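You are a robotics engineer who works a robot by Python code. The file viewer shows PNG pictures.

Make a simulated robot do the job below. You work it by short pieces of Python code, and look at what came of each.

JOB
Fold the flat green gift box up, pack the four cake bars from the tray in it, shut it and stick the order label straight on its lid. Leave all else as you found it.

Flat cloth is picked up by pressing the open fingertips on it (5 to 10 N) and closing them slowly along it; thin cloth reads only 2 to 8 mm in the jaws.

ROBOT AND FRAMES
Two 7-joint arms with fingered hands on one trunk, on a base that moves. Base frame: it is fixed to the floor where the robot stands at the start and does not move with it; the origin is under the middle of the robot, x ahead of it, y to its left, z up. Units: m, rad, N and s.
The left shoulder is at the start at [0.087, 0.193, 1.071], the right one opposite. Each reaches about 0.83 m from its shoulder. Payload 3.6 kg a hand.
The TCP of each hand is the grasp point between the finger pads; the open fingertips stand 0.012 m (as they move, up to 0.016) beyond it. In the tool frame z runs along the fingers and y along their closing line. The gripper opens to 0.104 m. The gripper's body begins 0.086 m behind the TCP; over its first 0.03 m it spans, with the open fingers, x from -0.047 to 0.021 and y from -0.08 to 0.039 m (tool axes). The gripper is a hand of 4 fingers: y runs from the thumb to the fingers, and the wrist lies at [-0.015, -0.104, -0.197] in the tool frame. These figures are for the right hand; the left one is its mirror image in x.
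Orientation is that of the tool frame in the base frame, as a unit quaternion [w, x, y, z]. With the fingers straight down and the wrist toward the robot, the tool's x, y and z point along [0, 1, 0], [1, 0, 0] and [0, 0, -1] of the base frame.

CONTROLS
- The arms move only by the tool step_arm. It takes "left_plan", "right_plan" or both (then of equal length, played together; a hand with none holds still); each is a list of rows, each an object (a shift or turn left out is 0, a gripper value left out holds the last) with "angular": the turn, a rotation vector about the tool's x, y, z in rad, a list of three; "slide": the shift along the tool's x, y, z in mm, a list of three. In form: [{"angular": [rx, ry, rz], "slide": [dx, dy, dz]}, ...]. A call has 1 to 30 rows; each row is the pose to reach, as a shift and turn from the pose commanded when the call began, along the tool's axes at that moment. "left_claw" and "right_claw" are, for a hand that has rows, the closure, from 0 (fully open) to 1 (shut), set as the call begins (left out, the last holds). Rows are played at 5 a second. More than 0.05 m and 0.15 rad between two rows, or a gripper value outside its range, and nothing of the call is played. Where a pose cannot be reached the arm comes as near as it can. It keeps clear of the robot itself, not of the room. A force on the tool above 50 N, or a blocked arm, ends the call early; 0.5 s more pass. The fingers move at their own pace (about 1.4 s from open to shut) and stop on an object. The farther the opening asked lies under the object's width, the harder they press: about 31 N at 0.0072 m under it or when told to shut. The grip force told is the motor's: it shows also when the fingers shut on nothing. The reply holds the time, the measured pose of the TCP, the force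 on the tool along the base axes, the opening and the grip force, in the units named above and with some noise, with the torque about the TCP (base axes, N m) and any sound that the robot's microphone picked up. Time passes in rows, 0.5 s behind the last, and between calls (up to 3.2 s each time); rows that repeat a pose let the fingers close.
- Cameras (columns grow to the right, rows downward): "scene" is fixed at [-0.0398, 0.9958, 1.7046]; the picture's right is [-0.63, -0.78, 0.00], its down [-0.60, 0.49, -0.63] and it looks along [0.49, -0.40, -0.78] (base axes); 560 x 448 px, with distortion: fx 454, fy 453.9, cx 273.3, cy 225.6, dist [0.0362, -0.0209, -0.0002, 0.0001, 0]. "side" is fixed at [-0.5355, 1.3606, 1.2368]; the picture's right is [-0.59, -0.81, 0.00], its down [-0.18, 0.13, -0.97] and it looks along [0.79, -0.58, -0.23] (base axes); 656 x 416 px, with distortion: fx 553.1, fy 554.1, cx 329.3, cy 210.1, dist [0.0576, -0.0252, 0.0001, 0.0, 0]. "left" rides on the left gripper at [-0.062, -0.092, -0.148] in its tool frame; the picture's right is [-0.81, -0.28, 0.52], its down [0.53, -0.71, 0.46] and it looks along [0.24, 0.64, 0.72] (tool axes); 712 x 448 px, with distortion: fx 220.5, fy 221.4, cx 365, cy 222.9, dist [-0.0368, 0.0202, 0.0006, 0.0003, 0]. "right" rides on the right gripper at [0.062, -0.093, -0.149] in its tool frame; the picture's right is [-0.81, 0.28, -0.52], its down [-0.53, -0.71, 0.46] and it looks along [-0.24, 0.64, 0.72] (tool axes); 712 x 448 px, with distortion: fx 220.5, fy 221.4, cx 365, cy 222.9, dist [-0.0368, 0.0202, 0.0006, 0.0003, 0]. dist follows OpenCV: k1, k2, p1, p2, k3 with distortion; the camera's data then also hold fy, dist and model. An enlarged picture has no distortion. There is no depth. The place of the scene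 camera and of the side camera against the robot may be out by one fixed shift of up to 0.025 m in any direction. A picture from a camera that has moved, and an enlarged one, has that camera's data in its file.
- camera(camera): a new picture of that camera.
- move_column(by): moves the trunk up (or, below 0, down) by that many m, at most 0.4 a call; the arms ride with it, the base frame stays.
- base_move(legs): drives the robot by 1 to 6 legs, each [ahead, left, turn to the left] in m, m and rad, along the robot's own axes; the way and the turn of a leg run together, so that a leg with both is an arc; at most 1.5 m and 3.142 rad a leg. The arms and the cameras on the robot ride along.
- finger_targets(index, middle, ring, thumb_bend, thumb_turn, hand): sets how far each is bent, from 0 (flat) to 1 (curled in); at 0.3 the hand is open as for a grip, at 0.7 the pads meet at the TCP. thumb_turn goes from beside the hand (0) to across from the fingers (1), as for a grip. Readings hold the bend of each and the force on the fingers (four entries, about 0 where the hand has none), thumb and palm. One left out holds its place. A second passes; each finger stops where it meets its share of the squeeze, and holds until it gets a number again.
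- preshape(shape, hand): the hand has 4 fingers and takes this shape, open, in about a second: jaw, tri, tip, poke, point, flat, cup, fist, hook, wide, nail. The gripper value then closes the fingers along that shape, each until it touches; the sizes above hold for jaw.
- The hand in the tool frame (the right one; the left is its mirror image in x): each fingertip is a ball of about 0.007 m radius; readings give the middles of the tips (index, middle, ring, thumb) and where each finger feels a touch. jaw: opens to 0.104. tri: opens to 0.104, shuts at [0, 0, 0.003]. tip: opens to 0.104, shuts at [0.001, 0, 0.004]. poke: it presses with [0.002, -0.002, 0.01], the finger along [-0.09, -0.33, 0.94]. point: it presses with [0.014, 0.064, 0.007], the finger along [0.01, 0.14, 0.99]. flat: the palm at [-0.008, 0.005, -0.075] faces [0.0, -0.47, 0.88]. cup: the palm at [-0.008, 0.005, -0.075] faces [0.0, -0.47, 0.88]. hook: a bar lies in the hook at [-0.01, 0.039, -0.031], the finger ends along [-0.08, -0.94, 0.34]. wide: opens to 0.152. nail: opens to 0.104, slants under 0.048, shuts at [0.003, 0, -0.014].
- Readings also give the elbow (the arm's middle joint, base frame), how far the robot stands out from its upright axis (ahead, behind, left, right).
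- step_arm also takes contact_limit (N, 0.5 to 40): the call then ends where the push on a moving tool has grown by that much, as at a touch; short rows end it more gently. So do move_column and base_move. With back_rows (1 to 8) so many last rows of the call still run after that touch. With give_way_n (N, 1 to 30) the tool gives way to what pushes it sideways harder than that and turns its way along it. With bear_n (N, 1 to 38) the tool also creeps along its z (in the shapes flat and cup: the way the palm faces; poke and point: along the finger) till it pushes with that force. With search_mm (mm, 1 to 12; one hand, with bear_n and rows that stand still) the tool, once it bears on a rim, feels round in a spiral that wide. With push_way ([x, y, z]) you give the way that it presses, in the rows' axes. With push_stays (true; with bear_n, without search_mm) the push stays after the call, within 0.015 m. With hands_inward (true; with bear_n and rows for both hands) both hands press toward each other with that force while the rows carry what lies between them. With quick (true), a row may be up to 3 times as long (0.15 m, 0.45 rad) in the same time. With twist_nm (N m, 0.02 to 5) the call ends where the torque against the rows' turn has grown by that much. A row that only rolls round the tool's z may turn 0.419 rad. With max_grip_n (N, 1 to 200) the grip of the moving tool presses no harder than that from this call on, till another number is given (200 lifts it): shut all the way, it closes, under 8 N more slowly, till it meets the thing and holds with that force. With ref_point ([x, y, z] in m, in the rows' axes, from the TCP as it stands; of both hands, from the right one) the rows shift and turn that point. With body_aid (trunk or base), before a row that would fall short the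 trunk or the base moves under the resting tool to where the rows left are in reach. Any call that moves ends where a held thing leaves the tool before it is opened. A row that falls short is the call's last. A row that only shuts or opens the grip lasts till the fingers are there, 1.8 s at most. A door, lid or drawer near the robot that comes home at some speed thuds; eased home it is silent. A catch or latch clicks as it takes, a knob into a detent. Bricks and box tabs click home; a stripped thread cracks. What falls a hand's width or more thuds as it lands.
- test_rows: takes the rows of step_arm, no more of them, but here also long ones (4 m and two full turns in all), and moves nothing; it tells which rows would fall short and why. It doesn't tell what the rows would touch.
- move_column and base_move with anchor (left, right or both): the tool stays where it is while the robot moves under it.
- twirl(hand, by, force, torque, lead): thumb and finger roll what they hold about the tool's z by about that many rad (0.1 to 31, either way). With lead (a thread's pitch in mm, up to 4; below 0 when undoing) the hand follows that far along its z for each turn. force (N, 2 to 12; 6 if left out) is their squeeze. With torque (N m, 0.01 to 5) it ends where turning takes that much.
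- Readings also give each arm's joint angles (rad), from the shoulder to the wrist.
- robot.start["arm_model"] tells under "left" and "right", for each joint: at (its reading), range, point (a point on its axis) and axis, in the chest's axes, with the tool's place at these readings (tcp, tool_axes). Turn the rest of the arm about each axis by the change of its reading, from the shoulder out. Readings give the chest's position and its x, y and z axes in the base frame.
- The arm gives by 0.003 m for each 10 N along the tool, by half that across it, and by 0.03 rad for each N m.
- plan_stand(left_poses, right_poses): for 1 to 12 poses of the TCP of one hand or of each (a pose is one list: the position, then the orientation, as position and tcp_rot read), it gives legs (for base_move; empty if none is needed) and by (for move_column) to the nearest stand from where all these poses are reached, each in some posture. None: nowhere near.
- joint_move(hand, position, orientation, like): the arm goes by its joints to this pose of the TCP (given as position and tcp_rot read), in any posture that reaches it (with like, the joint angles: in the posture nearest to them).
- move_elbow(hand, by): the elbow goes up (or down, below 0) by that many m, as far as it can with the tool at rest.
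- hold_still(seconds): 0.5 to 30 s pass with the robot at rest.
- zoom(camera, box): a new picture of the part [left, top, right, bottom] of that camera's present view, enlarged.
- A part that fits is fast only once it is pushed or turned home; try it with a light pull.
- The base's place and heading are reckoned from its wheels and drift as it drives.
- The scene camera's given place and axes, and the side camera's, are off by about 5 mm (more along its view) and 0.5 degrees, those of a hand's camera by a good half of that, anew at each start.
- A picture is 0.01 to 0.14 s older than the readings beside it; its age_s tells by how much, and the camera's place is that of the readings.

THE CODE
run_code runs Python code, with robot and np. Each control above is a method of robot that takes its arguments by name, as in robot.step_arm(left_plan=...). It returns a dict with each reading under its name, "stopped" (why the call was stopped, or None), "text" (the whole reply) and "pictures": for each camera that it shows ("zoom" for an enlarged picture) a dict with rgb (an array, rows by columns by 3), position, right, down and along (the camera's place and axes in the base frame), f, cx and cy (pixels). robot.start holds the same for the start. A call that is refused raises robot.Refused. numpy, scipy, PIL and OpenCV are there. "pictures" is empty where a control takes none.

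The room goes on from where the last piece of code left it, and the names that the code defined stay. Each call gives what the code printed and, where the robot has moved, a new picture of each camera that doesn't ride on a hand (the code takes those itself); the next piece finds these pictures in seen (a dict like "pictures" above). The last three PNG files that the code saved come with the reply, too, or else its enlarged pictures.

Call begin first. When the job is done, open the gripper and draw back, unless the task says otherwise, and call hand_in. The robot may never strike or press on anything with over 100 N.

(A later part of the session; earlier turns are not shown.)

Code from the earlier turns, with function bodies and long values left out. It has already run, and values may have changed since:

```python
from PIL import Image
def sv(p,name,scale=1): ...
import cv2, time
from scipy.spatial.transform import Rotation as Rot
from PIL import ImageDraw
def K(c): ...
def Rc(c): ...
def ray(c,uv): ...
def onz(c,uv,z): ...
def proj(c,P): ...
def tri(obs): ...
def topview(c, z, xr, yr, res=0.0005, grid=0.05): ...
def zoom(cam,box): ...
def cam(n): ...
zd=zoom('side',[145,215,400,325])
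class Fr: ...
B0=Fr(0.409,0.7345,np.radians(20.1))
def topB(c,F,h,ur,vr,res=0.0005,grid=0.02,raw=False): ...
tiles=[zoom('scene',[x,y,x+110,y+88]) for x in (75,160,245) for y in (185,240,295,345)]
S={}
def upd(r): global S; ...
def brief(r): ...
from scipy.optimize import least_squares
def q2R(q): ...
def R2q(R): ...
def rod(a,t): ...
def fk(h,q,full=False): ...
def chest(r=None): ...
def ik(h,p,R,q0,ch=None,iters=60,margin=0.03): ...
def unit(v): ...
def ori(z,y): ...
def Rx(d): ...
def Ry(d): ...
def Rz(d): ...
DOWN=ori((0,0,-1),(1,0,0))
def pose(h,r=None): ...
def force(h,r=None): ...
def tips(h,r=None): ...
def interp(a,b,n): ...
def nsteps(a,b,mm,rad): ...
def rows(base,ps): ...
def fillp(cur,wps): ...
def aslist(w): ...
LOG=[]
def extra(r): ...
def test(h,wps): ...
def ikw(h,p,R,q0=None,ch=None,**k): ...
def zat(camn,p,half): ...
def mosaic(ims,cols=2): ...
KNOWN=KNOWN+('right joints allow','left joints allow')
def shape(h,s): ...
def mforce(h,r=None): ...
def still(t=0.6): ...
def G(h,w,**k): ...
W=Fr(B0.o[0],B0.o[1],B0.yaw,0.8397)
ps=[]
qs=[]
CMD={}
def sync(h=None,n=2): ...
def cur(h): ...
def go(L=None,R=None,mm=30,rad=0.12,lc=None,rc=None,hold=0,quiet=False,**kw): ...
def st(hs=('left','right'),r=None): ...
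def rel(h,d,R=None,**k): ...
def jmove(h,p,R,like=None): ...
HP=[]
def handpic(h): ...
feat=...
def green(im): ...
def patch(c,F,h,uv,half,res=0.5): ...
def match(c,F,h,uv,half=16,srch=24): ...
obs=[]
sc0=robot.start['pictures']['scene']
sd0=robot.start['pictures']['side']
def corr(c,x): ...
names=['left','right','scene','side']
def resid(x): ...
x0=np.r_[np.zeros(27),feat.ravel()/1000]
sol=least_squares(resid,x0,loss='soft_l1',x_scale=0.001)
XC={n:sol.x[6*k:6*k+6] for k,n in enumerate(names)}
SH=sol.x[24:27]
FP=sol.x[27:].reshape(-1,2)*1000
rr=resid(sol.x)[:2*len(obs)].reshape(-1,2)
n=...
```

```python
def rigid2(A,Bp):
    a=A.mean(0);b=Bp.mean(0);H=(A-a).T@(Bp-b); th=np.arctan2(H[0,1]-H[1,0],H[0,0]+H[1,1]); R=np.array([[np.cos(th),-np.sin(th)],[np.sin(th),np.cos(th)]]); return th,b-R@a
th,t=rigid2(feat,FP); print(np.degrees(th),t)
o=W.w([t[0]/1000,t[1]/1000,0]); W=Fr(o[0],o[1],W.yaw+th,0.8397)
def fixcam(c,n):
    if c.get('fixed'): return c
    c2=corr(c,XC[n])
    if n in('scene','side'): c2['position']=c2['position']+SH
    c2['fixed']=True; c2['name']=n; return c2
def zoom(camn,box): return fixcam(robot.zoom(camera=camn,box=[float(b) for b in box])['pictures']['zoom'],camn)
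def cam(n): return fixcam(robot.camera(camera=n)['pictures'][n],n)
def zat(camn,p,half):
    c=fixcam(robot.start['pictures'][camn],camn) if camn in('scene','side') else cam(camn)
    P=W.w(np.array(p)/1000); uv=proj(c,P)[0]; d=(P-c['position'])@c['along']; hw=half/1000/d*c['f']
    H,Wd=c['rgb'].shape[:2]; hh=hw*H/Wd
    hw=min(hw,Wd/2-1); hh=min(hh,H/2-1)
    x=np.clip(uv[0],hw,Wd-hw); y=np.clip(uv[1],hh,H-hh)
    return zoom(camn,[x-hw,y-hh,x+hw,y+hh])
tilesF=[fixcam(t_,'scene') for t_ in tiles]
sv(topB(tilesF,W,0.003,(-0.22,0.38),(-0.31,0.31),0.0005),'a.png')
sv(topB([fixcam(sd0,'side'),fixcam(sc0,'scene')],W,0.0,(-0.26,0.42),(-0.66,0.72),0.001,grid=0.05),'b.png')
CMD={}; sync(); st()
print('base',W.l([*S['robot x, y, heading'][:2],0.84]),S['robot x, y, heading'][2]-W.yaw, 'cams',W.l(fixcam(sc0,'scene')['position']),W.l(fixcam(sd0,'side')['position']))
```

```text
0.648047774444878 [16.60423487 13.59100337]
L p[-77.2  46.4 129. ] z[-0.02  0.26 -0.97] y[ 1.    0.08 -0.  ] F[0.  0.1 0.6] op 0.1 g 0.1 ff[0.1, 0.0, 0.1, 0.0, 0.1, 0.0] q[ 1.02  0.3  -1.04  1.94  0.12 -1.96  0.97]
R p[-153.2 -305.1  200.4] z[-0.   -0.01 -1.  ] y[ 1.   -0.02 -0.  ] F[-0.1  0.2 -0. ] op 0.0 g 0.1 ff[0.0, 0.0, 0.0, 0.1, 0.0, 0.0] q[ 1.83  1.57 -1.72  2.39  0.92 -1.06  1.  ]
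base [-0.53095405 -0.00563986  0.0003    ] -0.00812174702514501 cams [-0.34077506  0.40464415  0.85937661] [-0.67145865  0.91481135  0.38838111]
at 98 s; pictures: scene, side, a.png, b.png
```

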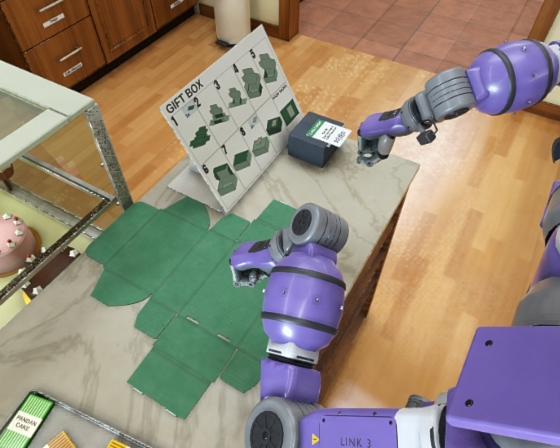

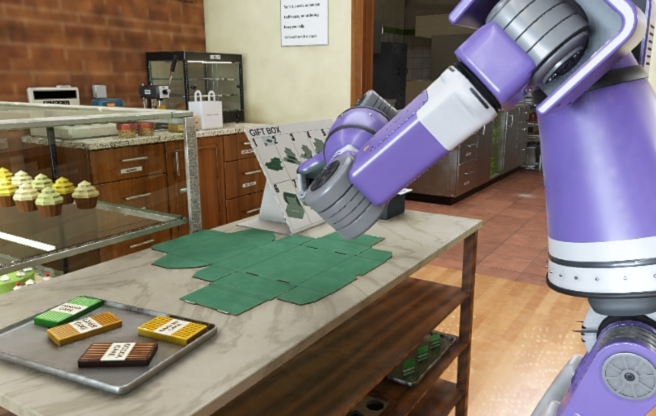

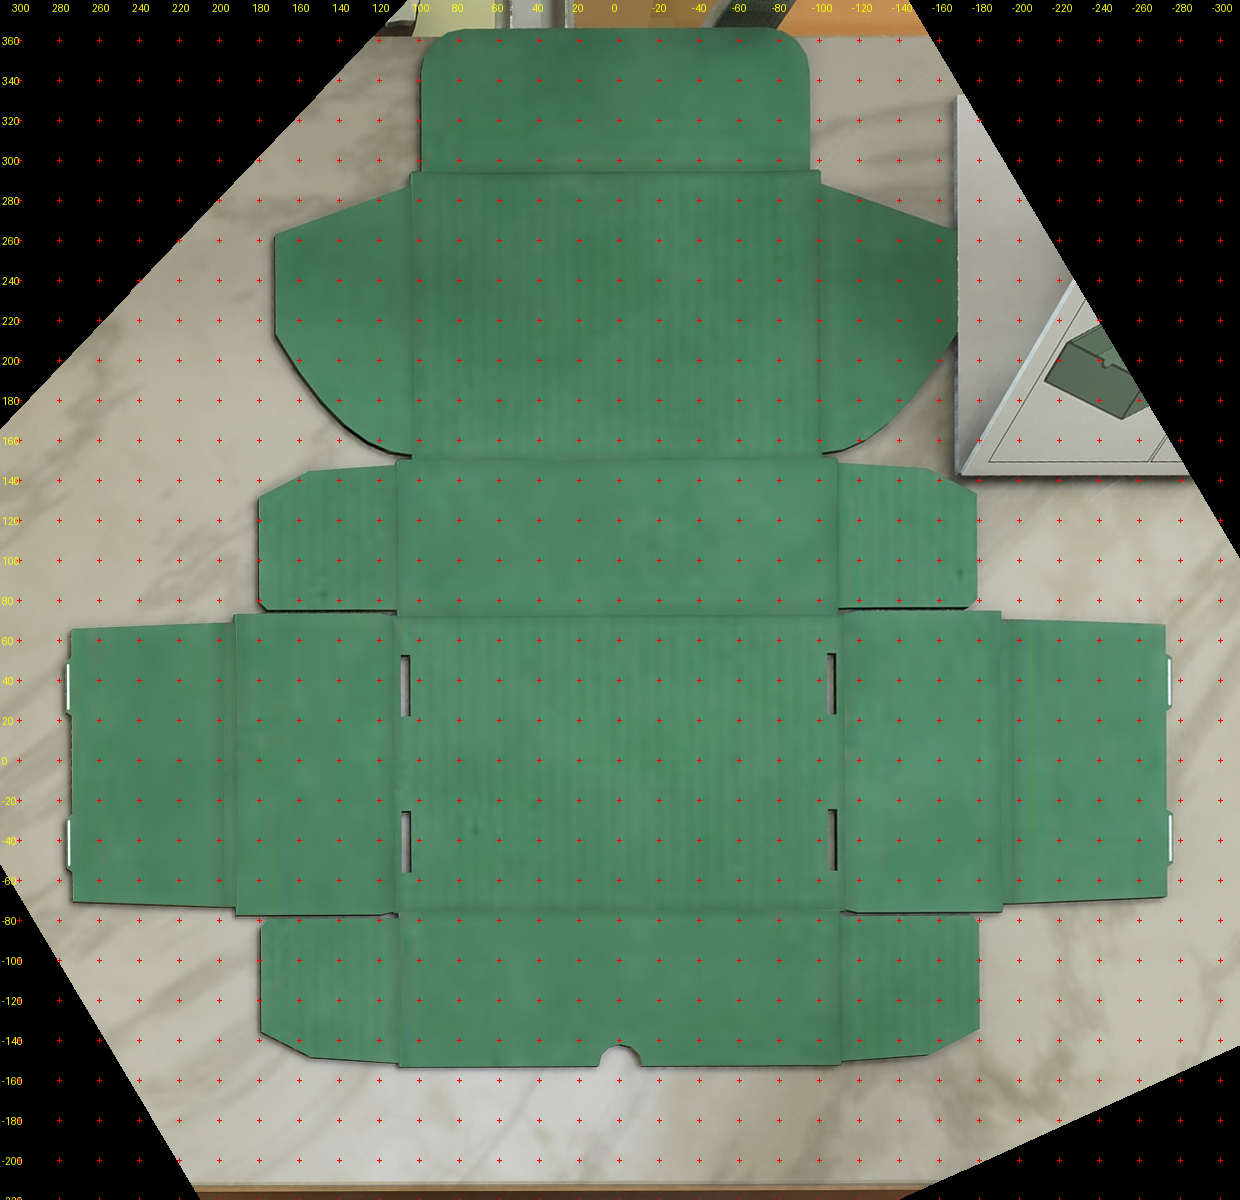

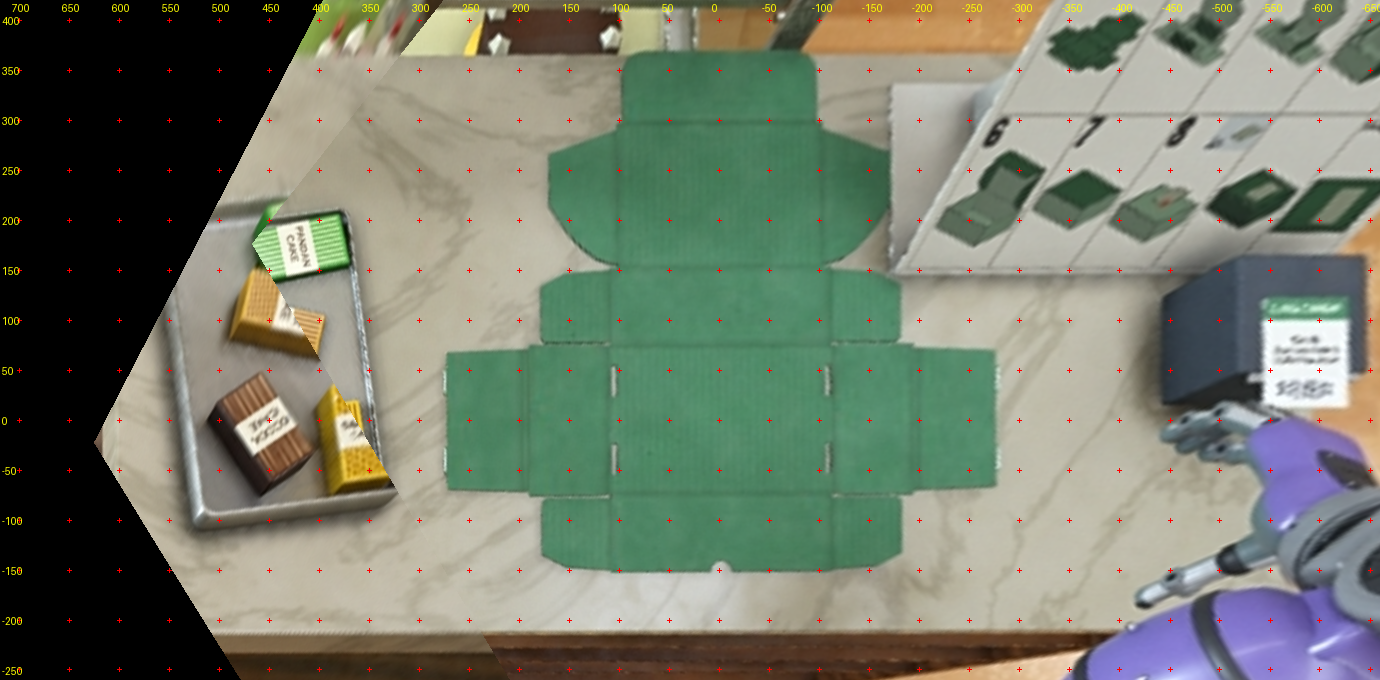

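```python
go(L=((-10,150,100),DOWN),R=((-10,-150,100),DOWN),mm=35)
shape('left','jaw'); shape('right','jaw'); sync()
go(L=((-2,150,24),DOWN),R=((-2,-150,24),DOWN),mm=20)
go(L=(None,None),R=(None,None),hold=8,bear_n=4)
print(S['text'])
```

```text
!! right off by 7.5 mm 0.003 rad
L p[ -9.6 150.  102.5] z[ 0. -0. -1.] y[ 1. -0.  0.] F[ 0.5 -0.2  0.9] op 0.1 g 0.0 ff[0.1, 0.0, 0.1, 0.0, 0.0, 0.1] q[ 0.91  0.64 -0.78  1.86  0.44 -1.39  0.81]
R p[  -8.9 -157.4  100.6] z[ 0. -0. -1.] y[1. 0. 0.] F[ 0.4  0.8 -0.6] op 0.0 g 0.0 ff[0.0, 0.0, 0.0, 0.1, 0.0, 0.0] q[ 1.66  0.79 -1.8   1.83  0.69 -1.03  1.36]
L p[ -2.4 149.9  22.2] z[ 0. -0. -1.] y[1. 0. 0.] F[1.1 0.9 0.1] op 94.7 g 0.1 ff[0.0, 0.0, 0.0, 0.0, 0.0, 0.0] q[ 0.82  0.58 -0.82  1.66  0.33 -1.18  0.81]
R p[  -0.9 -146.1   25.6] z[ 0.  0. -1.] y[1. 0. 0.] F[ 0.2 -0.2  0.7] op 97.4 g 0.1 ff[0.0, 0.1, 0.0, 0.0, 0.0, 0.1] q[ 1.52  0.68 -1.83  1.64  0.55 -0.92  1.43]
  >> left_touch: [-, [0.0097, 0.0613, 0.0116], -, -] | right_touch: [-, [-0.0083, 0.0619, 0.01], -, -]
L p[ -2.9 151.   14.9] z[ 0.01 -0.   -1.  ] y[ 1.   -0.    0.01] F[-0.4  0.3  2.1] op 94.9 g 0.0 ff[0.0, 5.7, 0.0, 0.0, 0.0, 0.0] q[ 0.81  0.58 -0.82  1.65  0.31 -1.15  0.81]
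R p[  -0.5 -145.4   14.9] z[ 0.01 -0.   -1.  ] y[1.   0.   0.01] F[-0.4 -0.   1.6] op 97.4 g 0.0 ff[0.1, 3.9, 0.0, 0.0, 0.1, 0.1] q[ 1.49  0.67 -1.83  1.62  0.52 -0.91  1.44]
time: 106.4
left_position: [0.3637, 0.8931, 0.8546]
left_tcp_rot: [0.005, 0.569, 0.822, 0.005]
left_wrist_force: [-1.8, -0.6, 6.0]
left_mean force: [-0.48, 0.1, 2.06]
left_ft_torque: [0.13, -0.23, 0.07]
left_opening: 0.0949
left_gripper_force: 0.0
left_shape: jaw
left_bend: [0.32, 0.3, 0.3, 0.35, 0.97]
left_finger forces: [0.0, 5.7, 0.0, 0.0, 0.0, 0.0]
left_fingertips: [[-0.0058, 0.0576, 0.0036], [0.0107, 0.0594, 0.0044], [0.0269, 0.0601, 0.0], [0.0, -0.0585, 0.0015]]
left_touch: [-, [0.0097, 0.0613, 0.0116], -, -]
left_joint angles: [0.806, 0.576, -0.824, 1.646, 0.307, -1.148, 0.812]
left_elbow: [-0.0152, 0.9555, 1.0503]
right_position: [0.471, 0.6168, 0.8546]
right_tcp_rot: [0.004, 0.568, 0.823, 0.003]
right_wrist_force: [-1.0, 0.2, 4.1]
right_mean force: [-0.38, -0.17, 1.56]
right_ft_torque: [0.05, -0.23, 0.01]
right_opening: 0.0974
right_gripper_force: 0.0
right_shape: jaw
right_bend: [0.3, 0.3, 0.3, 0.35, 0.97]
right_finger forces: [0.1, 3.9, 0.0, 0.0, 0.1, 0.1]
right_fingertips: [[0.0052, 0.0578, 0.0029], [-0.0109, 0.0591, 0.0041], [-0.0274, 0.0596, 0.0001], [0.0, -0.0595, 0.0005]]
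right_touch: [-, [-0.0083, 0.0619, 0.01], -, -]
right_joint angles: [1.492, 0.672, -1.826, 1.618, 0.518, -0.906, 1.442]
right_elbow: [0.3081, 0.3129, 1.1837]
left joints allow a turn about the tool's z of: [1.92, -2.094]
right joints allow a turn about the tool's z of: [1.92, -0.698]
trunk travel left (down, up): [-0.5, 0.037]
robot x, y, heading: [-0.0747, 0.5596, 0.354]
stands out: [0.608, 0.26, 0.423, 0.437]
chest position: [-0.0651, 0.5681, 1.2833]
chest axes: [[0.9057, 0.3327, -0.2626], [-0.3448, 0.9387, 0.0], [0.2465, 0.0906, 0.9649]]
at 106 s; pictures: scene, side
```

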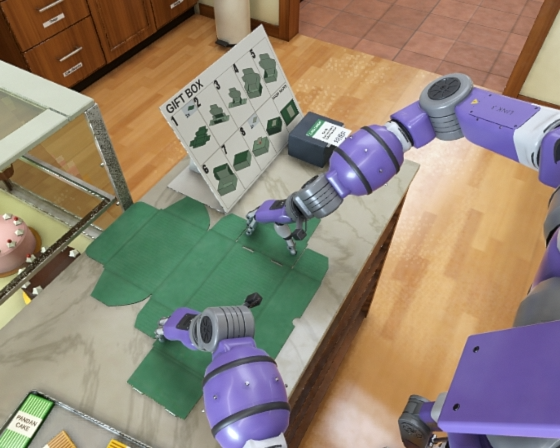

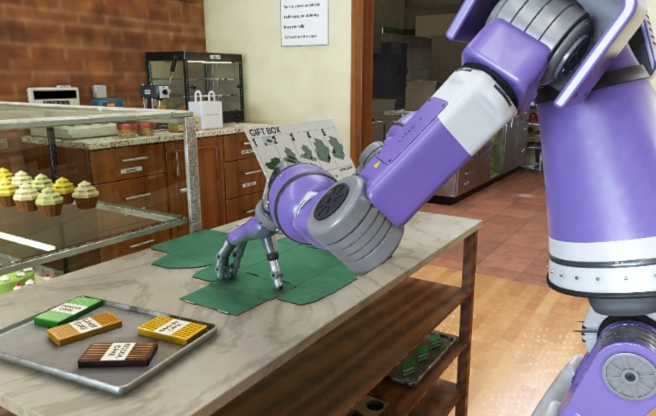

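```python
pl,Rl=cur('left'); pr,Rr=cur('right')
d=np.array([-30,8,0])
go(L=(pl+d,Rl),R=(pr+d,Rr),mm=5,bear_n=4)
print(force('left'),force('right'))
sv(topB(zat('scene',(100,0,0),330),W,0.003,(-0.3,0.38),(-0.31,0.31),0.001),'a.png')
```

```text
>> left_touch: [-, [0.0094, 0.0611, 0.0114], -, -] | right_touch: [-, [-0.0088, 0.0614, 0.0108], -, -]
L p[-31.  157.6  13.7] z[ 0.01 -0.   -1.  ] y[ 1.   -0.    0.01] F[2.1 0.6 4.5] op 94.1 g 0.0 ff[0.1, 4.0, 0.0, 0.1, 0.1, 0.1] q[ 0.73  0.64 -0.81  1.77  0.29 -1.17  0.85]
R p[ -28.8 -137.9   13.4] z[ 0.01 -0.   -1.  ] y[1.   0.   0.01] F[1.8 0.1 5.4] op 97.0 g 0.0 ff[0.0, 4.8, 0.0, 0.0, 0.0, 0.0] q[ 1.46  0.71 -1.82  1.74  0.44 -0.98  1.5 ]
[2.05028731 0.61345087 4.5       ] [1.8377318 0.0523625 5.4      ]
at 110 s; pictures: scene, side, a.png
```

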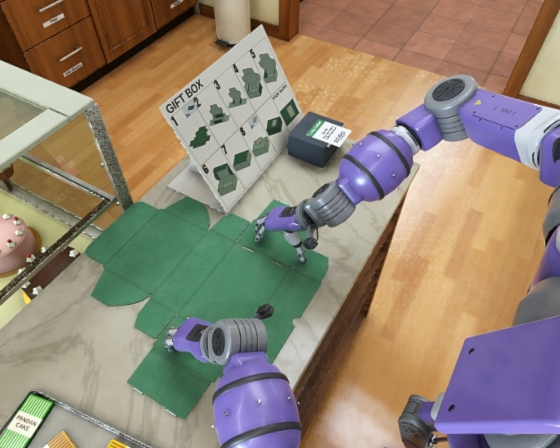

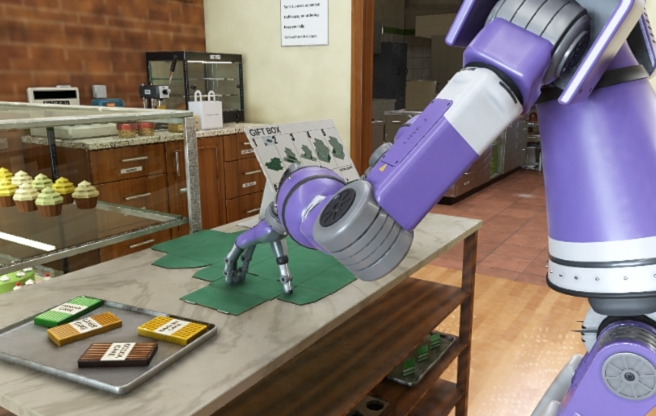

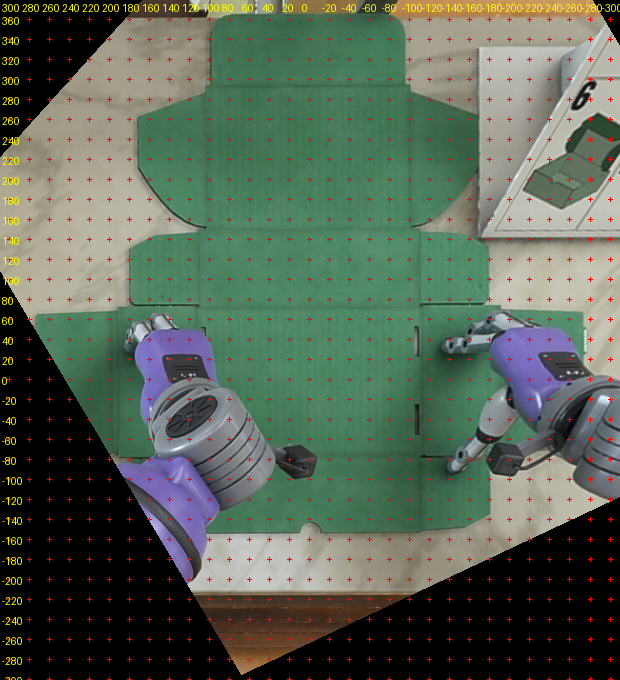

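```python
def tipoff(h,i): return np.array(S[h+'_fingertips'][i])*1000
def at(h,i,p,R): return (np.array(p,float)-R@tipoff(h,i),R)
def fine(h,p,R=None,tol=0.8,n=3,quiet=True):
    "closed loop to the measured TCP pose; free air"
    p=np.array(p,float); R=R if R is not None else cur(h)[1]
    for k in range(n):
        pm,Rm=pose(h); da=np.linalg.norm(Rot.from_matrix(R@Rm.T).as_rotvec())
        if np.linalg.norm(pm-p)<tol and da<0.012: break
        CMD[h]=(pm,Rm); G(h,(p,R),hold=1,quiet=True,mm=15)
    CMD[h]=(p,R)
    if not quiet: st(h)
pl,Rl=cur('left'); pr,Rr=cur('right')
go(L=(pl+[0,0,25],DOWN),R=(pr+[0,0,25],DOWN),quiet=True)
shape('left','point'); shape('right','point')
go(L=at('left',0,(88,235,20),DOWN),R=at('right',0,(88,-235,20),DOWN),mm=20,hold=2)
fine('left',*at('left',0,(88,235,14),DOWN)); fine('right',*at('right',0,(88,-235,14),DOWN))
print(tips('left')[0],tips('right')[0])
go(L=(None,None),R=(None,None),hold=7,bear_n=1.5)
print(tips('left')[0],tips('right')[0])
pl,Rl=cur('left'); pr,Rr=cur('right')
d=np.array([-40,5,0])
go(L=(pl+d,Rl),R=(pr+d,Rr),mm=5,bear_n=1.5)
print(tips('left')[0],tips('right')[0])
sv(topB(zat('scene',(100,0,0),330),W,0.003,(-0.3,0.38),(-0.31,0.31),0.001,grid=0.05),'a.png')
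```

```text
!! right off by 6.4 mm 0.016 rad
L p[ 22.7 246.9  16.4] z[-0.02  0.   -1.  ] y[ 1.   -0.   -0.02] F[ 0.3 -0.2 -0.1] op 0.3 g 0.0 ff[0.1, 0.0, 0.0, 0.0, 0.1, 0.0] q[ 0.84  0.7  -0.74  1.49  0.55 -1.01  0.58]
R p[  24.2 -252.    17.9] z[-0.02  0.   -1.  ] y[ 1.    0.   -0.02] F[ 0.7 -0.1 -0.1] op 0.0 g 0.0 ff[0.1, 0.1, 0.1, 0.0, 0.0, 0.0] q[ 1.52  0.83 -1.83  1.47  0.72 -0.67  1.15]
[ 88.11392008 235.43104434  14.48983857] [  87.28873626 -234.42109444   13.97835193]
L p[ 25.9 246.5   9.1] z[ 0.  0. -1.] y[ 1. -0.  0.] F[-0.   0.  -0.1] op 0.3 g 0.0 ff[0.0, 0.0, 0.0, 0.0, 0.0, 0.0] q[ 0.82  0.7  -0.74  1.48  0.52 -0.97  0.59]
R p[  29.5 -248.2   11.2] z[ 0.   -0.01 -1.  ] y[1. 0. 0.] F[-0.   0.1  0. ] op 0.0 g 0.0 ff[0.0, 0.1, 0.0, 0.0, 0.0, 0.0] q[ 1.5   0.81 -1.82  1.45  0.68 -0.67  1.18]
[ 89.0688671  233.99993421   9.58983857] [  87.95859738 -234.89062612    8.42234963]
  >> left_touch: [[-0.0145, 0.0631, 0.0051], -, -, -] | right_touch: [[0.014, 0.0636, 0.0047], -, -, -]
L p[-11.6 252.2   4.8] z[ 0.01 -0.   -1.  ] y[ 1.   -0.    0.01] F[0.7 1.2 2.9] op 0.3 g 0.1 ff[2.5, 0.0, 0.0, 0.0, 0.0, 0.1] q[ 0.7   0.78 -0.71  1.64  0.48 -0.98  0.67]
R p[  -8.9 -242.2    8. ] z[ 0.01 -0.   -1.  ] y[1.   0.   0.01] F[1.2 0.5 1.1] op 0.0 g 0.0 ff[1.3, 0.0, 0.1, 0.0, 0.0, 0.1] q[ 1.45  0.89 -1.79  1.63  0.54 -0.74  1.29]
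[ 50.82707169 237.76429217   6.13010796] [  55.17873456 -227.78669711    9.06920656]
at 125 s; pictures: scene, side, a.png
```

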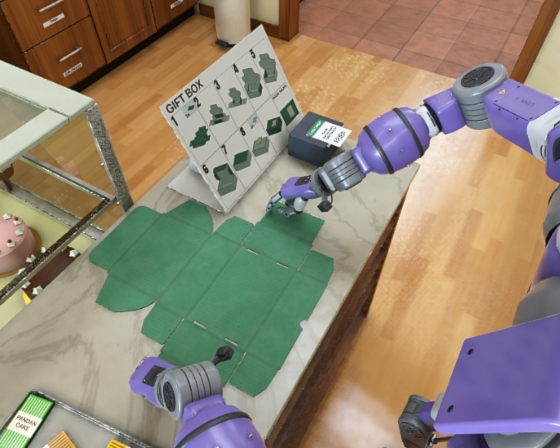

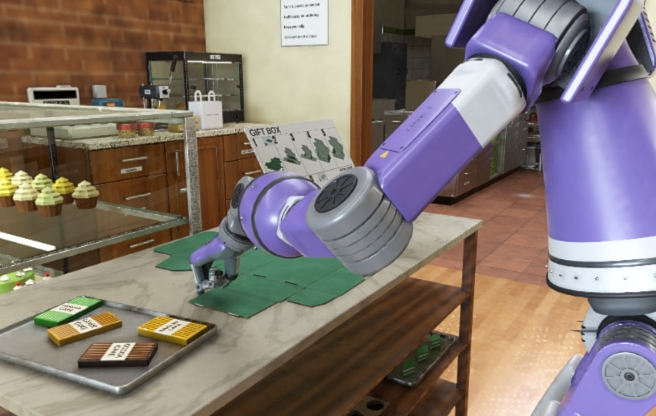

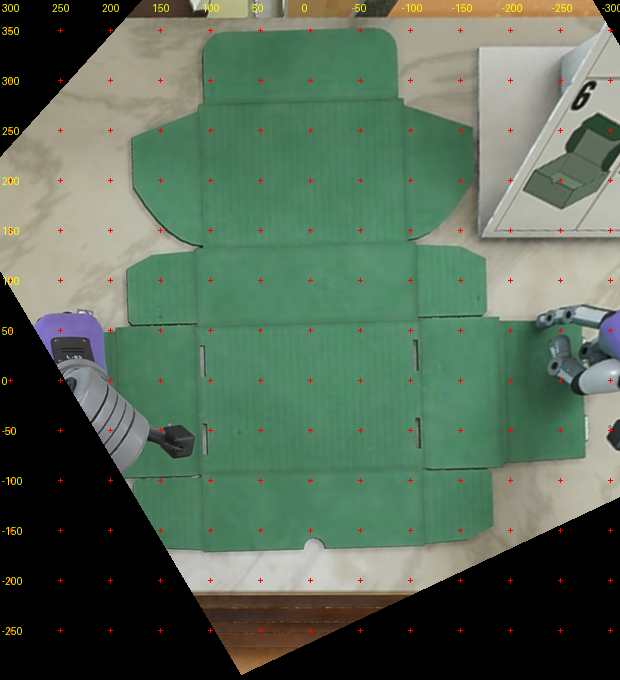

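```python
rel('right',(0,0,8),quiet=True)
go(R=at('right',0,(72,-228,14),DOWN),hold=1,quiet=True); fine('right',*at('right',0,(72,-228,7.3),DOWN),tol=0.5)
print(tips('left')[0],tips('right')[0],S['right_finger forces'])
def tipsto(tl,tr,mm=4,Rl=DOWN,Rr=DOWN,i=0,**k):
    a={}
    for h,t,R,key in (('left',tl,Rl,'L'),('right',tr,Rr,'R')):
        if t is None: continue
        CMD[h]=pose(h); a[key]=at(h,i,t,R)
    go(mm=mm,quiet=True,**a,**k)
    print(tips('left')[i].round(1),tips('right')[i].round(1),force('left').round(1),force('right').round(1),S['left_finger forces'][i],S['right_finger forces'][i])
tipsto((50,238,6.6),(52,-228,6.8))
tipsto((30,240,6.6),(30,-226,6.8))
tipsto((5,243,6.6),(5,-223,6.8))
sv(topB(zat('scene',(60,0,0),330),W,0.003,(-0.3,0.38),(-0.31,0.31),0.001,grid=0.05),'a.png')
```

```text
>> left_touch: [[-0.0143, 0.0612, 0.0049], -, -, -]
  >> left_touch: [[-0.0133, 0.0616, 0.005], -, -, -]
  >> left_touch: [[-0.0143, 0.0618, 0.0046], -, -, -]
  >> left_touch: [[-0.0139, 0.0619, 0.0043], -, -, -]
  >> left_touch: [[-0.0153, 0.0628, 0.0051], -, -, -]
[ 49.94981359 238.23642808   5.50206186] [  70.78821111 -227.82251963    6.28128894] [0.1, 0.0, 0.0, 0.1, 0.2, 0.1]
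  >> left_touch: [[-0.0134, 0.0627, 0.0065], -, -, -] | right_touch: [[0.0143, 0.0601, 0.0049], -, -, -]
[ 47.9 241.2   6.5] [  52.  -227.3    7.5] [ 0.5 -0.5  3. ] [0.2 0.6 1.3] 2.8 0.7
  >> left_touch: [[-0.0134, 0.0612, 0.0055], -, -, -] | right_touch: [[0.0135, 0.0597, 0.005], -, -, -]
[ 31.5 237.3   7.4] [  28.6 -224.6    6.8] [ 0.7 -0.2  0.8] [0.4 0.8 1.4] 1.2 1.1
  >> left_touch: [[-0.0147, 0.0611, 0.0054], -, -, -] | right_touch: [[0.0142, 0.0586, 0.0051], -, -, -]
[  4.1 241.    6.1] [   5.3 -223.6    6.4] [ 1.  -0.6  1.5] [0.3 0.2 0. ] 1.7 0.3
at 134 s; pictures: scene, side, a.png
```

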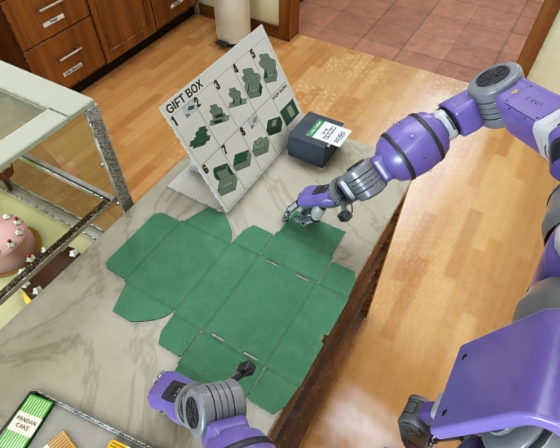

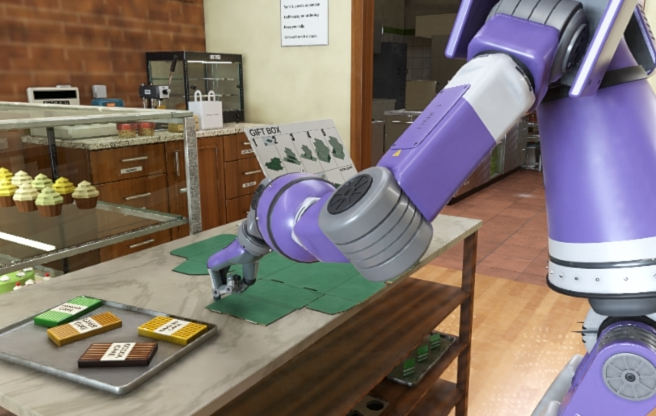

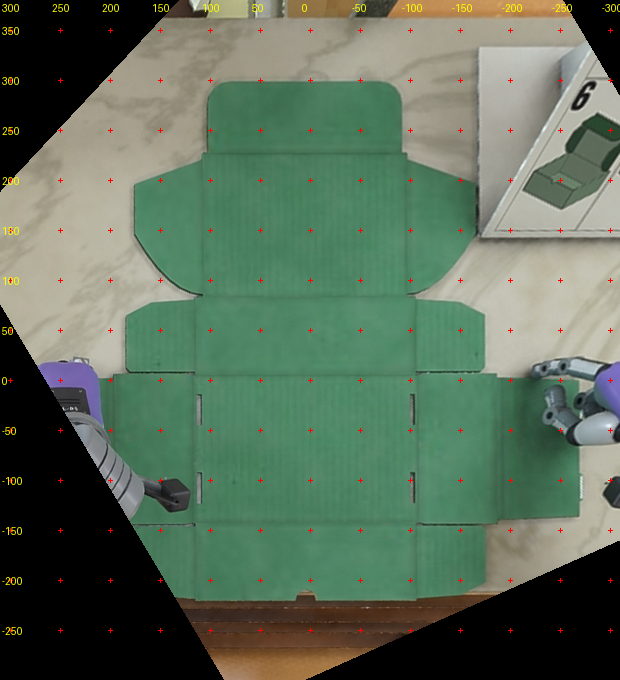

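```python
def extra(r): return ' | '.join(l[:150] for l in r['text'].split('\n') if not l.startswith(KNOWN))
tipsto((-17,245,6.6),(-15,-221,6.8))
tipsto((-37,247,6.6),(-36,-219,6.8))
tipsto((-33,247,50),(-32,-219,50),mm=15)
sv(topB(zat('scene',(0,0,0),330),W,0.003,(-0.3,0.3),(-0.31,0.31),0.0006,grid=0.05),'a.png')
for yaw in (0,20,40,60):
  for pit in (15,30):
    R=Rz(yaw)@Ry(-pit)@DOWN
    q,e,P=ikw('right',(-262,-50,-10),R); print(yaw,pit,q.round(2),round(e,4),(W.l(P)*1000).round()[[3,6]].tolist())
```

```text
[-17.1 245.1   6.7] [ -15.9 -221.8    7.6] [0.4 0.4 0.5] [-0.3  0.4  1. ] 1.2 0.5
[-35.9 248.7   5.6] [ -36.  -217.5    7.9] [ 0.9 -0.4  0.6] [ 1.3 -0.5  2.6] 1.0 2.2
[-34.  246.3  48.5] [ -31.2 -222.6   47.8] [ 0.8 -0.8 -1.1] [-0.1  0.5 -0.4] 0.0 0.0
0 15 [ 0.1   0.53 -1.08  2.21 -0.76 -1.3   1.23] 0.0 [[-535.0, -328.0, 156.0], [-371.0, -65.0, 120.0]]
0 30 [ 0.01  0.53 -1.11  2.07 -1.19 -1.17  1.48] 0.0 [[-562.0, -327.0, 160.0], [-400.0, -65.0, 87.0]]
20 15 [ 0.36  0.78 -1.29  2.26 -0.56 -1.09  1.23] 0.0 [[-473.0, -393.0, 196.0], [-359.0, -101.0, 120.0]]
20 30 [ 0.21  0.79 -1.28  2.14 -1.07 -0.94  1.54] 0.0 [[-507.0, -395.0, 197.0], [-387.0, -111.0, 87.0]]
40 15 [ 0.53  0.93 -1.38  2.24 -0.36 -0.74  1.07] 0.0 [[-442.0, -427.0, 236.0], [-335.0, -131.0, 120.0]]
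40 30 [ 0.33  0.95 -1.28  2.12 -1.05 -0.54  1.58] 0.0 [[-481.0, -431.0, 233.0], [-358.0, -150.0, 87.0]]
60 15 [ 0.78  1.   -1.52  2.17  0.03 -0.41  0.69] 0.0 [[-406.0, -442.0, 269.0], [-303.0, -151.0, 120.0]]
60 30 [ 0.34  0.99 -1.12  2.04 -1.1  -0.03  1.6 ] 0.0 [[-475.0, -440.0, 245.0], [-318.0, -177.0, 87.0]]
at 138 s; pictures: scene, side, a.png
```

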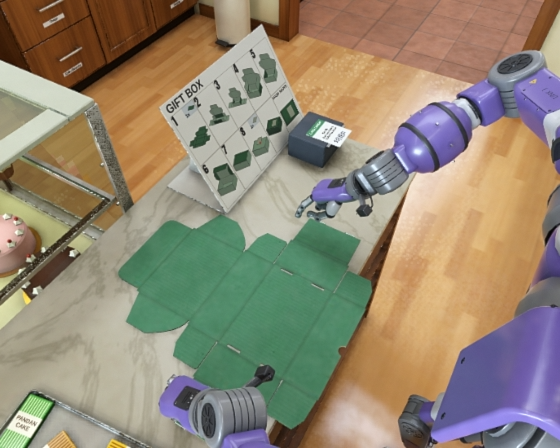

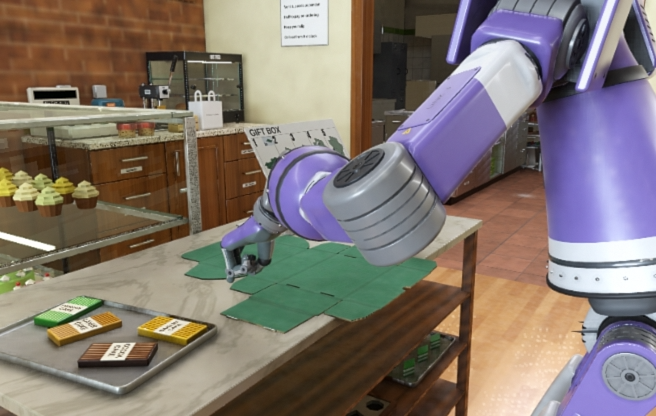

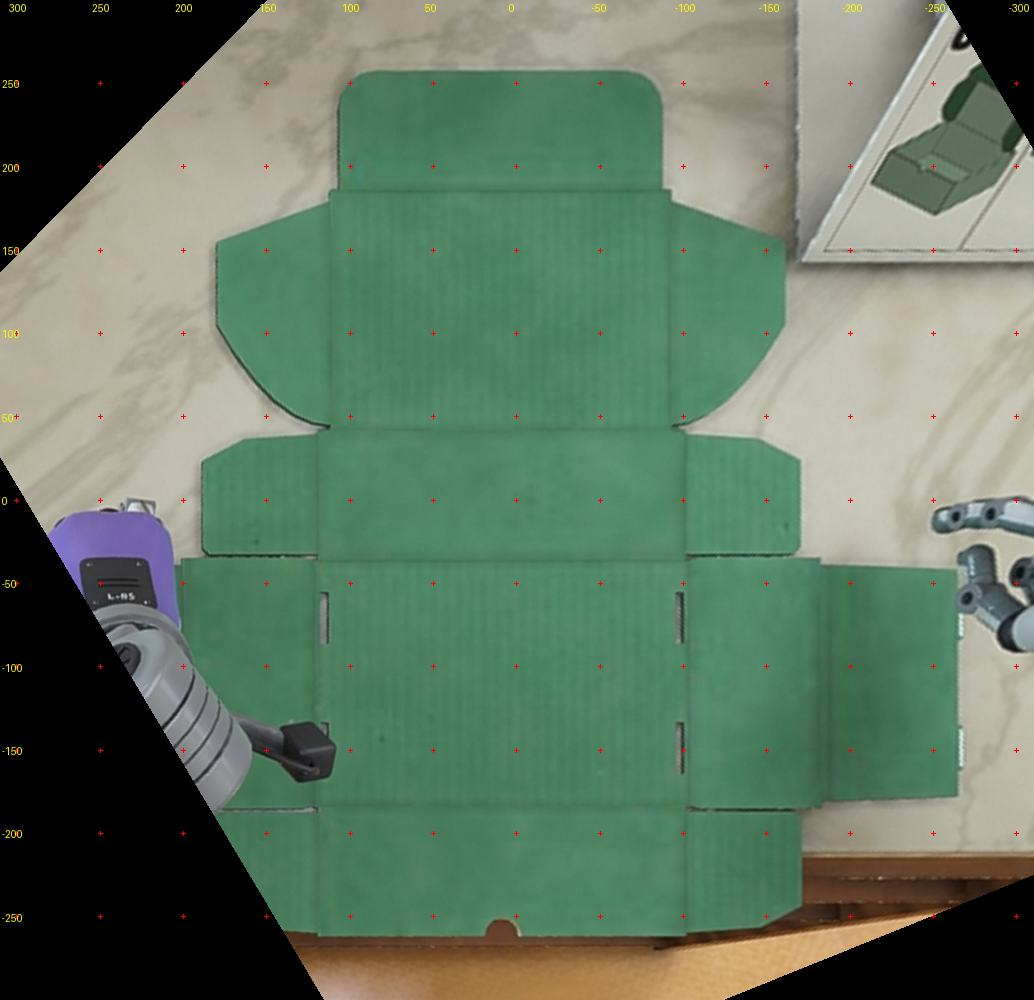

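```python
BX=dict(u=-110,v=8.5,yaw=0.1,F=0,FL=0,FR=0,B=0,BL=0,BR=0,Lid=0,DL=0,DR=0,T=0,SL=0,SR=0,IL=0,IR=0)
def Hm(R=np.eye(3),t=(0,0,0)):
    M=np.eye(4);M[:3,:3]=R;M[:3,3]=t;return M
def child(M,org,d,a):
    "panel frame: x outward from hinge, y along hinge, z inner normal"
    return M@Hm(Rz(d),(org[0],org[1],0))@Hm(Ry(-a))
def frames(b=None):
    b=b or BX; M={}
    M['floor']=Hm(Rz(b['yaw'])@Ry(b.get('pitch',0))@Rx(b.get('roll',0)),(b['u'],b['v'],1.5+b.get('w',0)))
    M['F']=child(M['floor'],(-74,0),180,b['F']); M['B']=child(M['floor'],(74,0),0,b['B'])
    M['FL']=child(M['F'],(0,-110),-90,b['FL']); M['FR']=child(M['F'],(0,110),90,b['FR'])
    M['BL']=child(M['B'],(0,110),90,b['BL']); M['BR']=child(M['B'],(0,-110),-90,b['BR'])
    M['Lid']=child(M['B'],(78,0),0,b['Lid']); M['T']=child(M['Lid'],(144,0),0,b['T'])
    M['DL']=child(M['Lid'],(0,102),90,b['DL']); M['DR']=child(M['Lid'],(0,-102),-90,b['DR'])
    for s,k in ((1,'L'),(-1,'R')):
        M['S'+k]=child(M['floor'],(0,113*s),90*s,b['S'+k]); M['P'+k]=child(M['S'+k],(79,0),0,b['I'+k]/2); M['I'+k]=child(M['P'+k],(6,0),0,b['I'+k]/2)
    return M
ear=np.array([(0,2.5),(66,2.5),(70,7),(70,59),(45,72.5),(0,75.5)]); dust=np.array([(0,2),(12,4),(25,10),(36,19),(52,38),(69,61),(69,112),(0,137)])
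def flipy(p): return p*np.array([1,-1])
PG={'floor':np.array([(-74,-113),(74,-113),(74,113),(-74,113)]),'F':np.array([(0,-110),(77,-110),(77,-11),(67,0),(77,11),(77,110),(0,110)]),'B':np.array([(0,-110),(78,-110),(78,110),(0,110)]),
'FL':ear,'FR':flipy(ear),'BL':flipy(ear),'BR':ear,'Lid':np.array([(0,-102),(144,-102),(144,102),(0,102)]),'T':np.array([(0,-97),(52,-97),(65,-90),(71,-77),(71,77),(65,90),(52,97),(0,97)]),'DL':flipy(dust),'DR':dust}
for k in 'LR':
    PG['S'+k]=np.array([(0,-75),(79,-75),(79,75),(0,75)]); PG['P'+k]=np.array([(0,-71),(6,-71),(6,71),(0,71)])
    PG['I'+k]=np.array([(0,-71),(75.5,-68),(75.5,-54),(78.5,-53),(78.5,-25),(75.5,-24),(75.5,24),(78.5,25),(78.5,53),(75.5,54),(75.5,68),(0,71)])
def bp(name,xyz,b=None):
    M=frames(b)[name]; x=np.array(xyz,float)
    if x.shape[-1]==2: x=np.concatenate([x,np.zeros(x.shape[:-1]+(1,))],-1)
    return x@M[:3,:3].T+M[:3,3]
def pj(c,P): return proj(c,W.w(np.array(P,float).reshape(-1,3)/1000))
def overlay(c,b=None,scale=1.5,only=None,pts=None):
    im=Image.fromarray(c['rgb']); im=im.resize((int(im.width*scale),int(im.height*scale)),Image.LANCZOS); d=ImageDraw.Draw(im)
    for n,pg in PG.items():
        if only is not None and n not in only: continue
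        P=bp(n,pg,b); P=np.vstack([np.linspace(P[i],P[(i+1)%len(P)],6) for i in range(len(P))])
        uv=(pj(c,P)+0.5)*scale-0.5
        if (uv>-5000).all() and (uv<8000).all(): d.line([tuple(x) for x in uv],fill=(255,60,60) if n[0] in 'FBT' else (255,230,0),width=1)
    if pts is not None:
        for x in (pj(c,pts)+0.5)*scale-0.5: d.ellipse([x[0]-3,x[1]-3,x[0]+3,x[1]+3],outline=(0,255,255))
    return np.array(im)
def fing(h,**k):
    r=upd(robot.finger_targets(hand=h,**k)); e=extra(r)
    if e: print('  >>',e)
    return r
shape('left','jaw')
RL=Rz(-60)@DOWN
go(L=((-105,75,40),RL),lc=0.5,R=((-200,-180,80),Rz(30)@DOWN))
fing('right',index=1,middle=1,ring=1,thumb_bend=0.72,thumb_turn=1); print(S['right_fingertips'])
RR=Rz(25)@Ry(-25)@DOWN
go(L=((-105,75,20),RL),mm=10,quiet=True)
go(L=(None,None),hold=8,bear_n=12,push_stays=True)
go(R=at('right',3,(-285,-50,50),RR))
go(R=at('right',3,(-285,-50,-10),RR),mm=15,hold=1); print(tips('right'))
a=zat('side',(-230,-50,30),150); b=zat('scene',(-200,-20,30),180)
sv(mosaic([overlay(a),overlay(b)]),'a.png')
```

```text
L p[-104.5   78.    38.8] z[ 0.01  0.   -1.  ] y[ 0.5  -0.87  0.  ] F[-0.5  0.5  0.5] op 51.3 g 0.1 ff[0.0, 0.0, 0.0, 0.0, 0.1, 0.0] q[ 0.87  0.76 -0.98  1.86  1.01 -0.96 -0.18]
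R p[-200.  -182.2   80.7] z[ 0.   -0.01 -1.  ] y[ 0.87  0.5  -0.  ] F[-0.9  0.  -0.2] op 0.1 g 0.1 ff[0.0, 0.0, 0.0, 0.1, 0.1, 0.0] q[ 1.45  1.29 -1.83  2.39  0.44 -0.79  0.99]
[[0.0067, 0.0028, -0.0036], [-0.0105, -0.0066, -0.0572], [-0.0246, -0.0095, -0.0628], [0.0005, -0.006, 0.0023]]
L p[-103.1   75.3   14.7] z[ 0.01 -0.   -1.  ] y[ 0.5  -0.87  0.01] F[-1.4  0.4 10.9] op 52.1 g 0.1 ff[2.3, 2.1, 0.0, 0.1, 8.8, 0.0] q[ 0.84  0.73 -1.    1.8   1.   -0.9  -0.22]
R p[-274.   -46.6   61.2] z[ 0.38  0.18 -0.91] y[0.82 0.39 0.42] F[ 0.1  0.7 -0.1] op 10.4 g 0.0 ff[0.0, 0.1, 0.0, 0.0, 0.0, 0.1] q[ 0.87  0.88 -1.9   2.46 -0.74 -1.31  1.52]
R p[-277.3  -46.9   -0.3] z[ 0.38  0.18 -0.91] y[0.82 0.38 0.42] F[-0.4  0.  -0.9] op 16.3 g 0.1 ff[0.1, 0.0, 0.1, 0.0, 0.0, 0.0] q[ 0.82  0.82 -1.94  2.23 -0.85 -1.23  1.68]
[[-299.14742688  -52.87750235   19.48757568]
 [-299.8745753   -69.22592751   48.85984577]
 [-298.38402523  -84.11524067   52.68954736]
 [-286.02070889  -53.6905905    -8.68755808]]
at 149 s; pictures: scene, side, a.png
```

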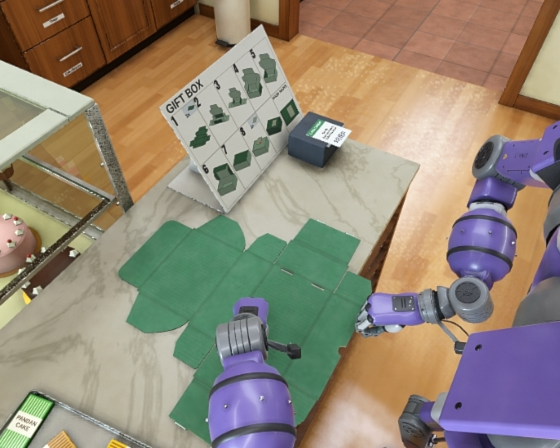

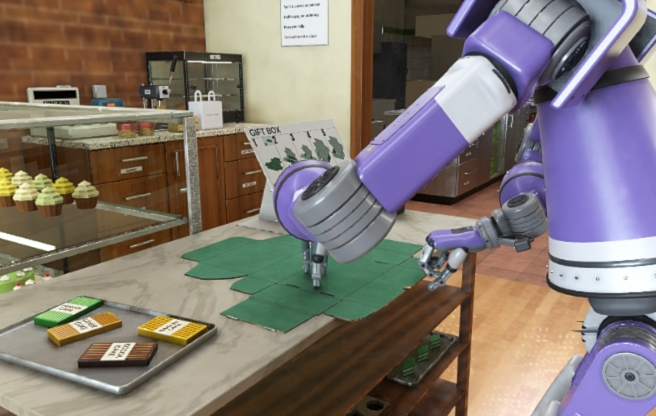

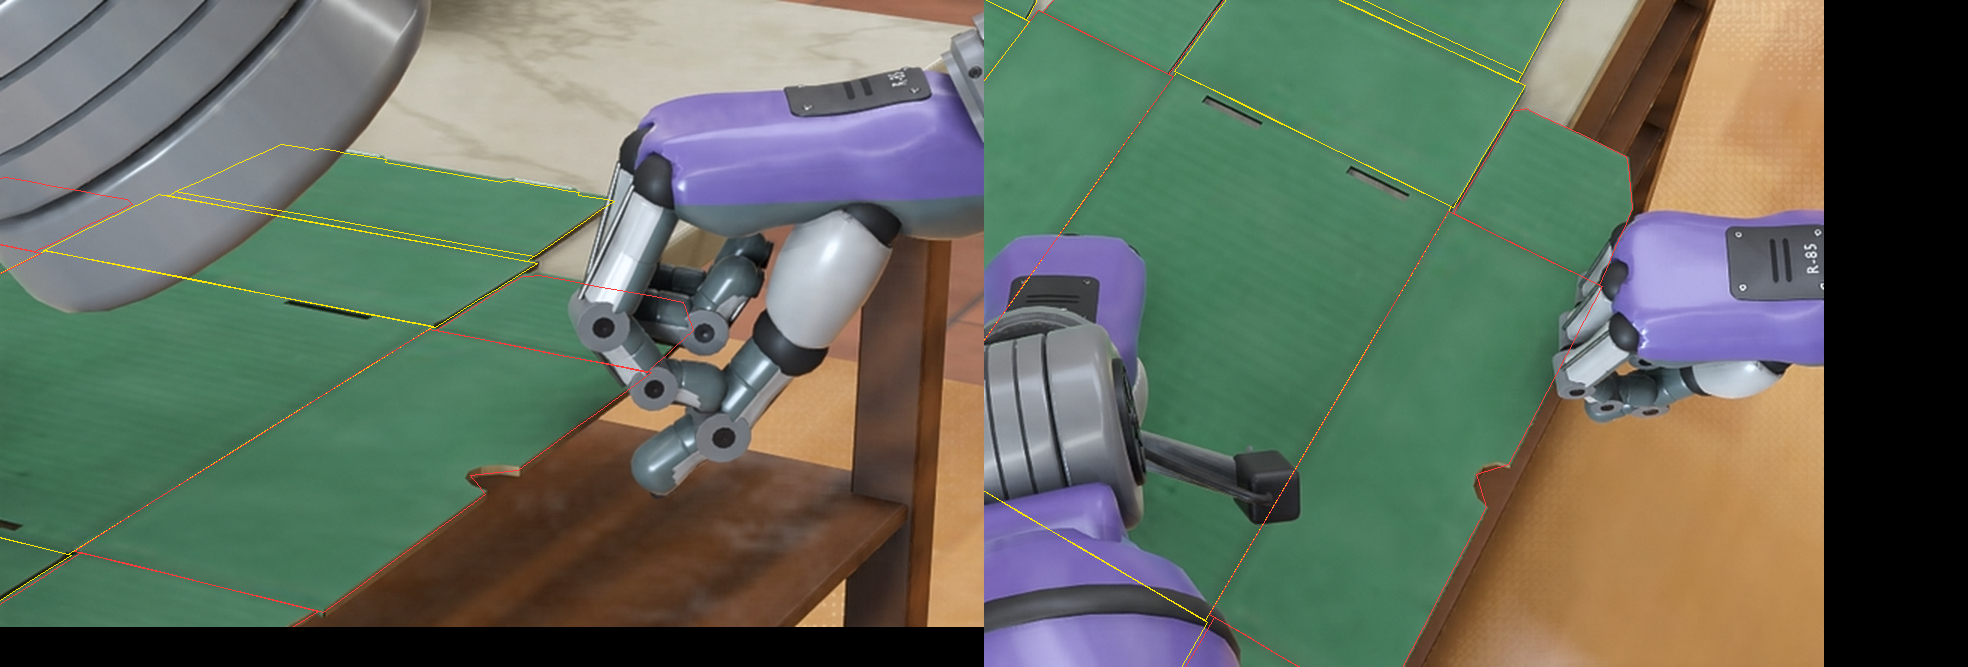

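```python
def thumbpoke(h,b=0.72):
    fing(h,thumb_bend=0.3,thumb_turn=1); fing(h,index=1,middle=1,ring=1); fing(h,thumb_bend=b); print(S[h+'_fingertips'])
thumbpoke('right')
def arcp(name,a,x,y,z,b=None):
    "point in the panel's frame with the panel at angle a"
    bb=dict(b or BX); bb[name]=a; return bp(name,(x,y,z),bb)
go(R=at('right',3,arcp('F',0,70,60,-16),RR),mm=8,hold=1); print(tips('right')[3])
for a in (5,15,30,45):
    go(R=at('right',3,arcp('F',a,68,60,-9),RR),mm=4,hold=3); print(a,tips('right')[3].round(1),S.get('right_touch'),mforce('left').round(1))
BX['F']=45
a=zat('side',(-200,0,30),200); b=zat('scene',(-160,0,30),220)
sv(mosaic([overlay(a),overlay(b)]),'a.png')
```

```text
[[0.0057, -0.0051, -0.0586], [-0.0105, -0.0066, -0.0572], [-0.0246, -0.0095, -0.0628], [0.0009, -0.0049, 0.0025]]
R p[-249.1  -54.    -8.2] z[ 0.38  0.18 -0.91] y[0.82 0.39 0.42] F[0.3 0.8 0.7] op 43.9 g 0.0 ff[0.1, 0.0, 0.0, 0.1, 0.0, 0.1] q[ 0.86  0.83 -1.91  2.17 -0.81 -1.14  1.71]
[-256.19753881  -58.44302431  -11.23740651]
R p[-244.1  -49.     0.2] z[ 0.38  0.18 -0.91] y[0.82 0.39 0.42] F[-1.7 -0.7 -2.1] op 39.2 g 0.3 ff[0.1, 0.0, 0.0, 0.1, 1.5, 0.0] q[ 0.87  0.83 -1.89  2.2  -0.78 -1.15  1.68]
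5 [-250.7  -50.1    2. ] [None, None, None, [0.0009, -0.0111, -0.0154]] [ 1.3 -0.8 12.5]
R p[-244.4  -51.3    7.4] z[ 0.38  0.18 -0.91] y[0.82 0.39 0.42] F[-0.2  0.6 -3.8] op 37.6 g 1.6 ff[0.0, 0.0, 0.0, 0.0, 3.3, 0.1] q[ 0.88  0.85 -1.89  2.23 -0.77 -1.15  1.67]
15 [-245.7  -49.6   13.9] [None, None, None, [0.0018, 0.0037, -0.0114]] [ 0.9 -0.7 12.5]
R p[-245.3  -54.5   20.4] z[ 0.38  0.18 -0.91] y[0.82 0.39 0.42] F[-0.1  1.1 -4.5] op 37.8 g 2.0 ff[0.0, 0.1, 0.1, 0.0, 4.1, 0.0] q[ 0.91  0.87 -1.9   2.28 -0.75 -1.18  1.65]
30 [-247.2  -53.9   25.5] [None, None, None, [0.0001, 0.0051, -0.0105]] [ 0.5 -1.8 12.3]
R p[-236.2  -55.    37.5] z[ 0.38  0.18 -0.91] y[0.82 0.39 0.42] F[-1.4  0.5 -4.4] op 37.8 g 2.4 ff[0.0, 0.0, 0.0, 0.0, 4.2, 0.1] q[ 0.94  0.88 -1.88  2.33 -0.69 -1.18  1.61]
45 [-238.8  -54.8   43.4] [None, None, None, [0.0003, 0.005, -0.0083]] [ 0.5 -2.  11.9]
at 161 s; pictures: scene, side, a.png
```

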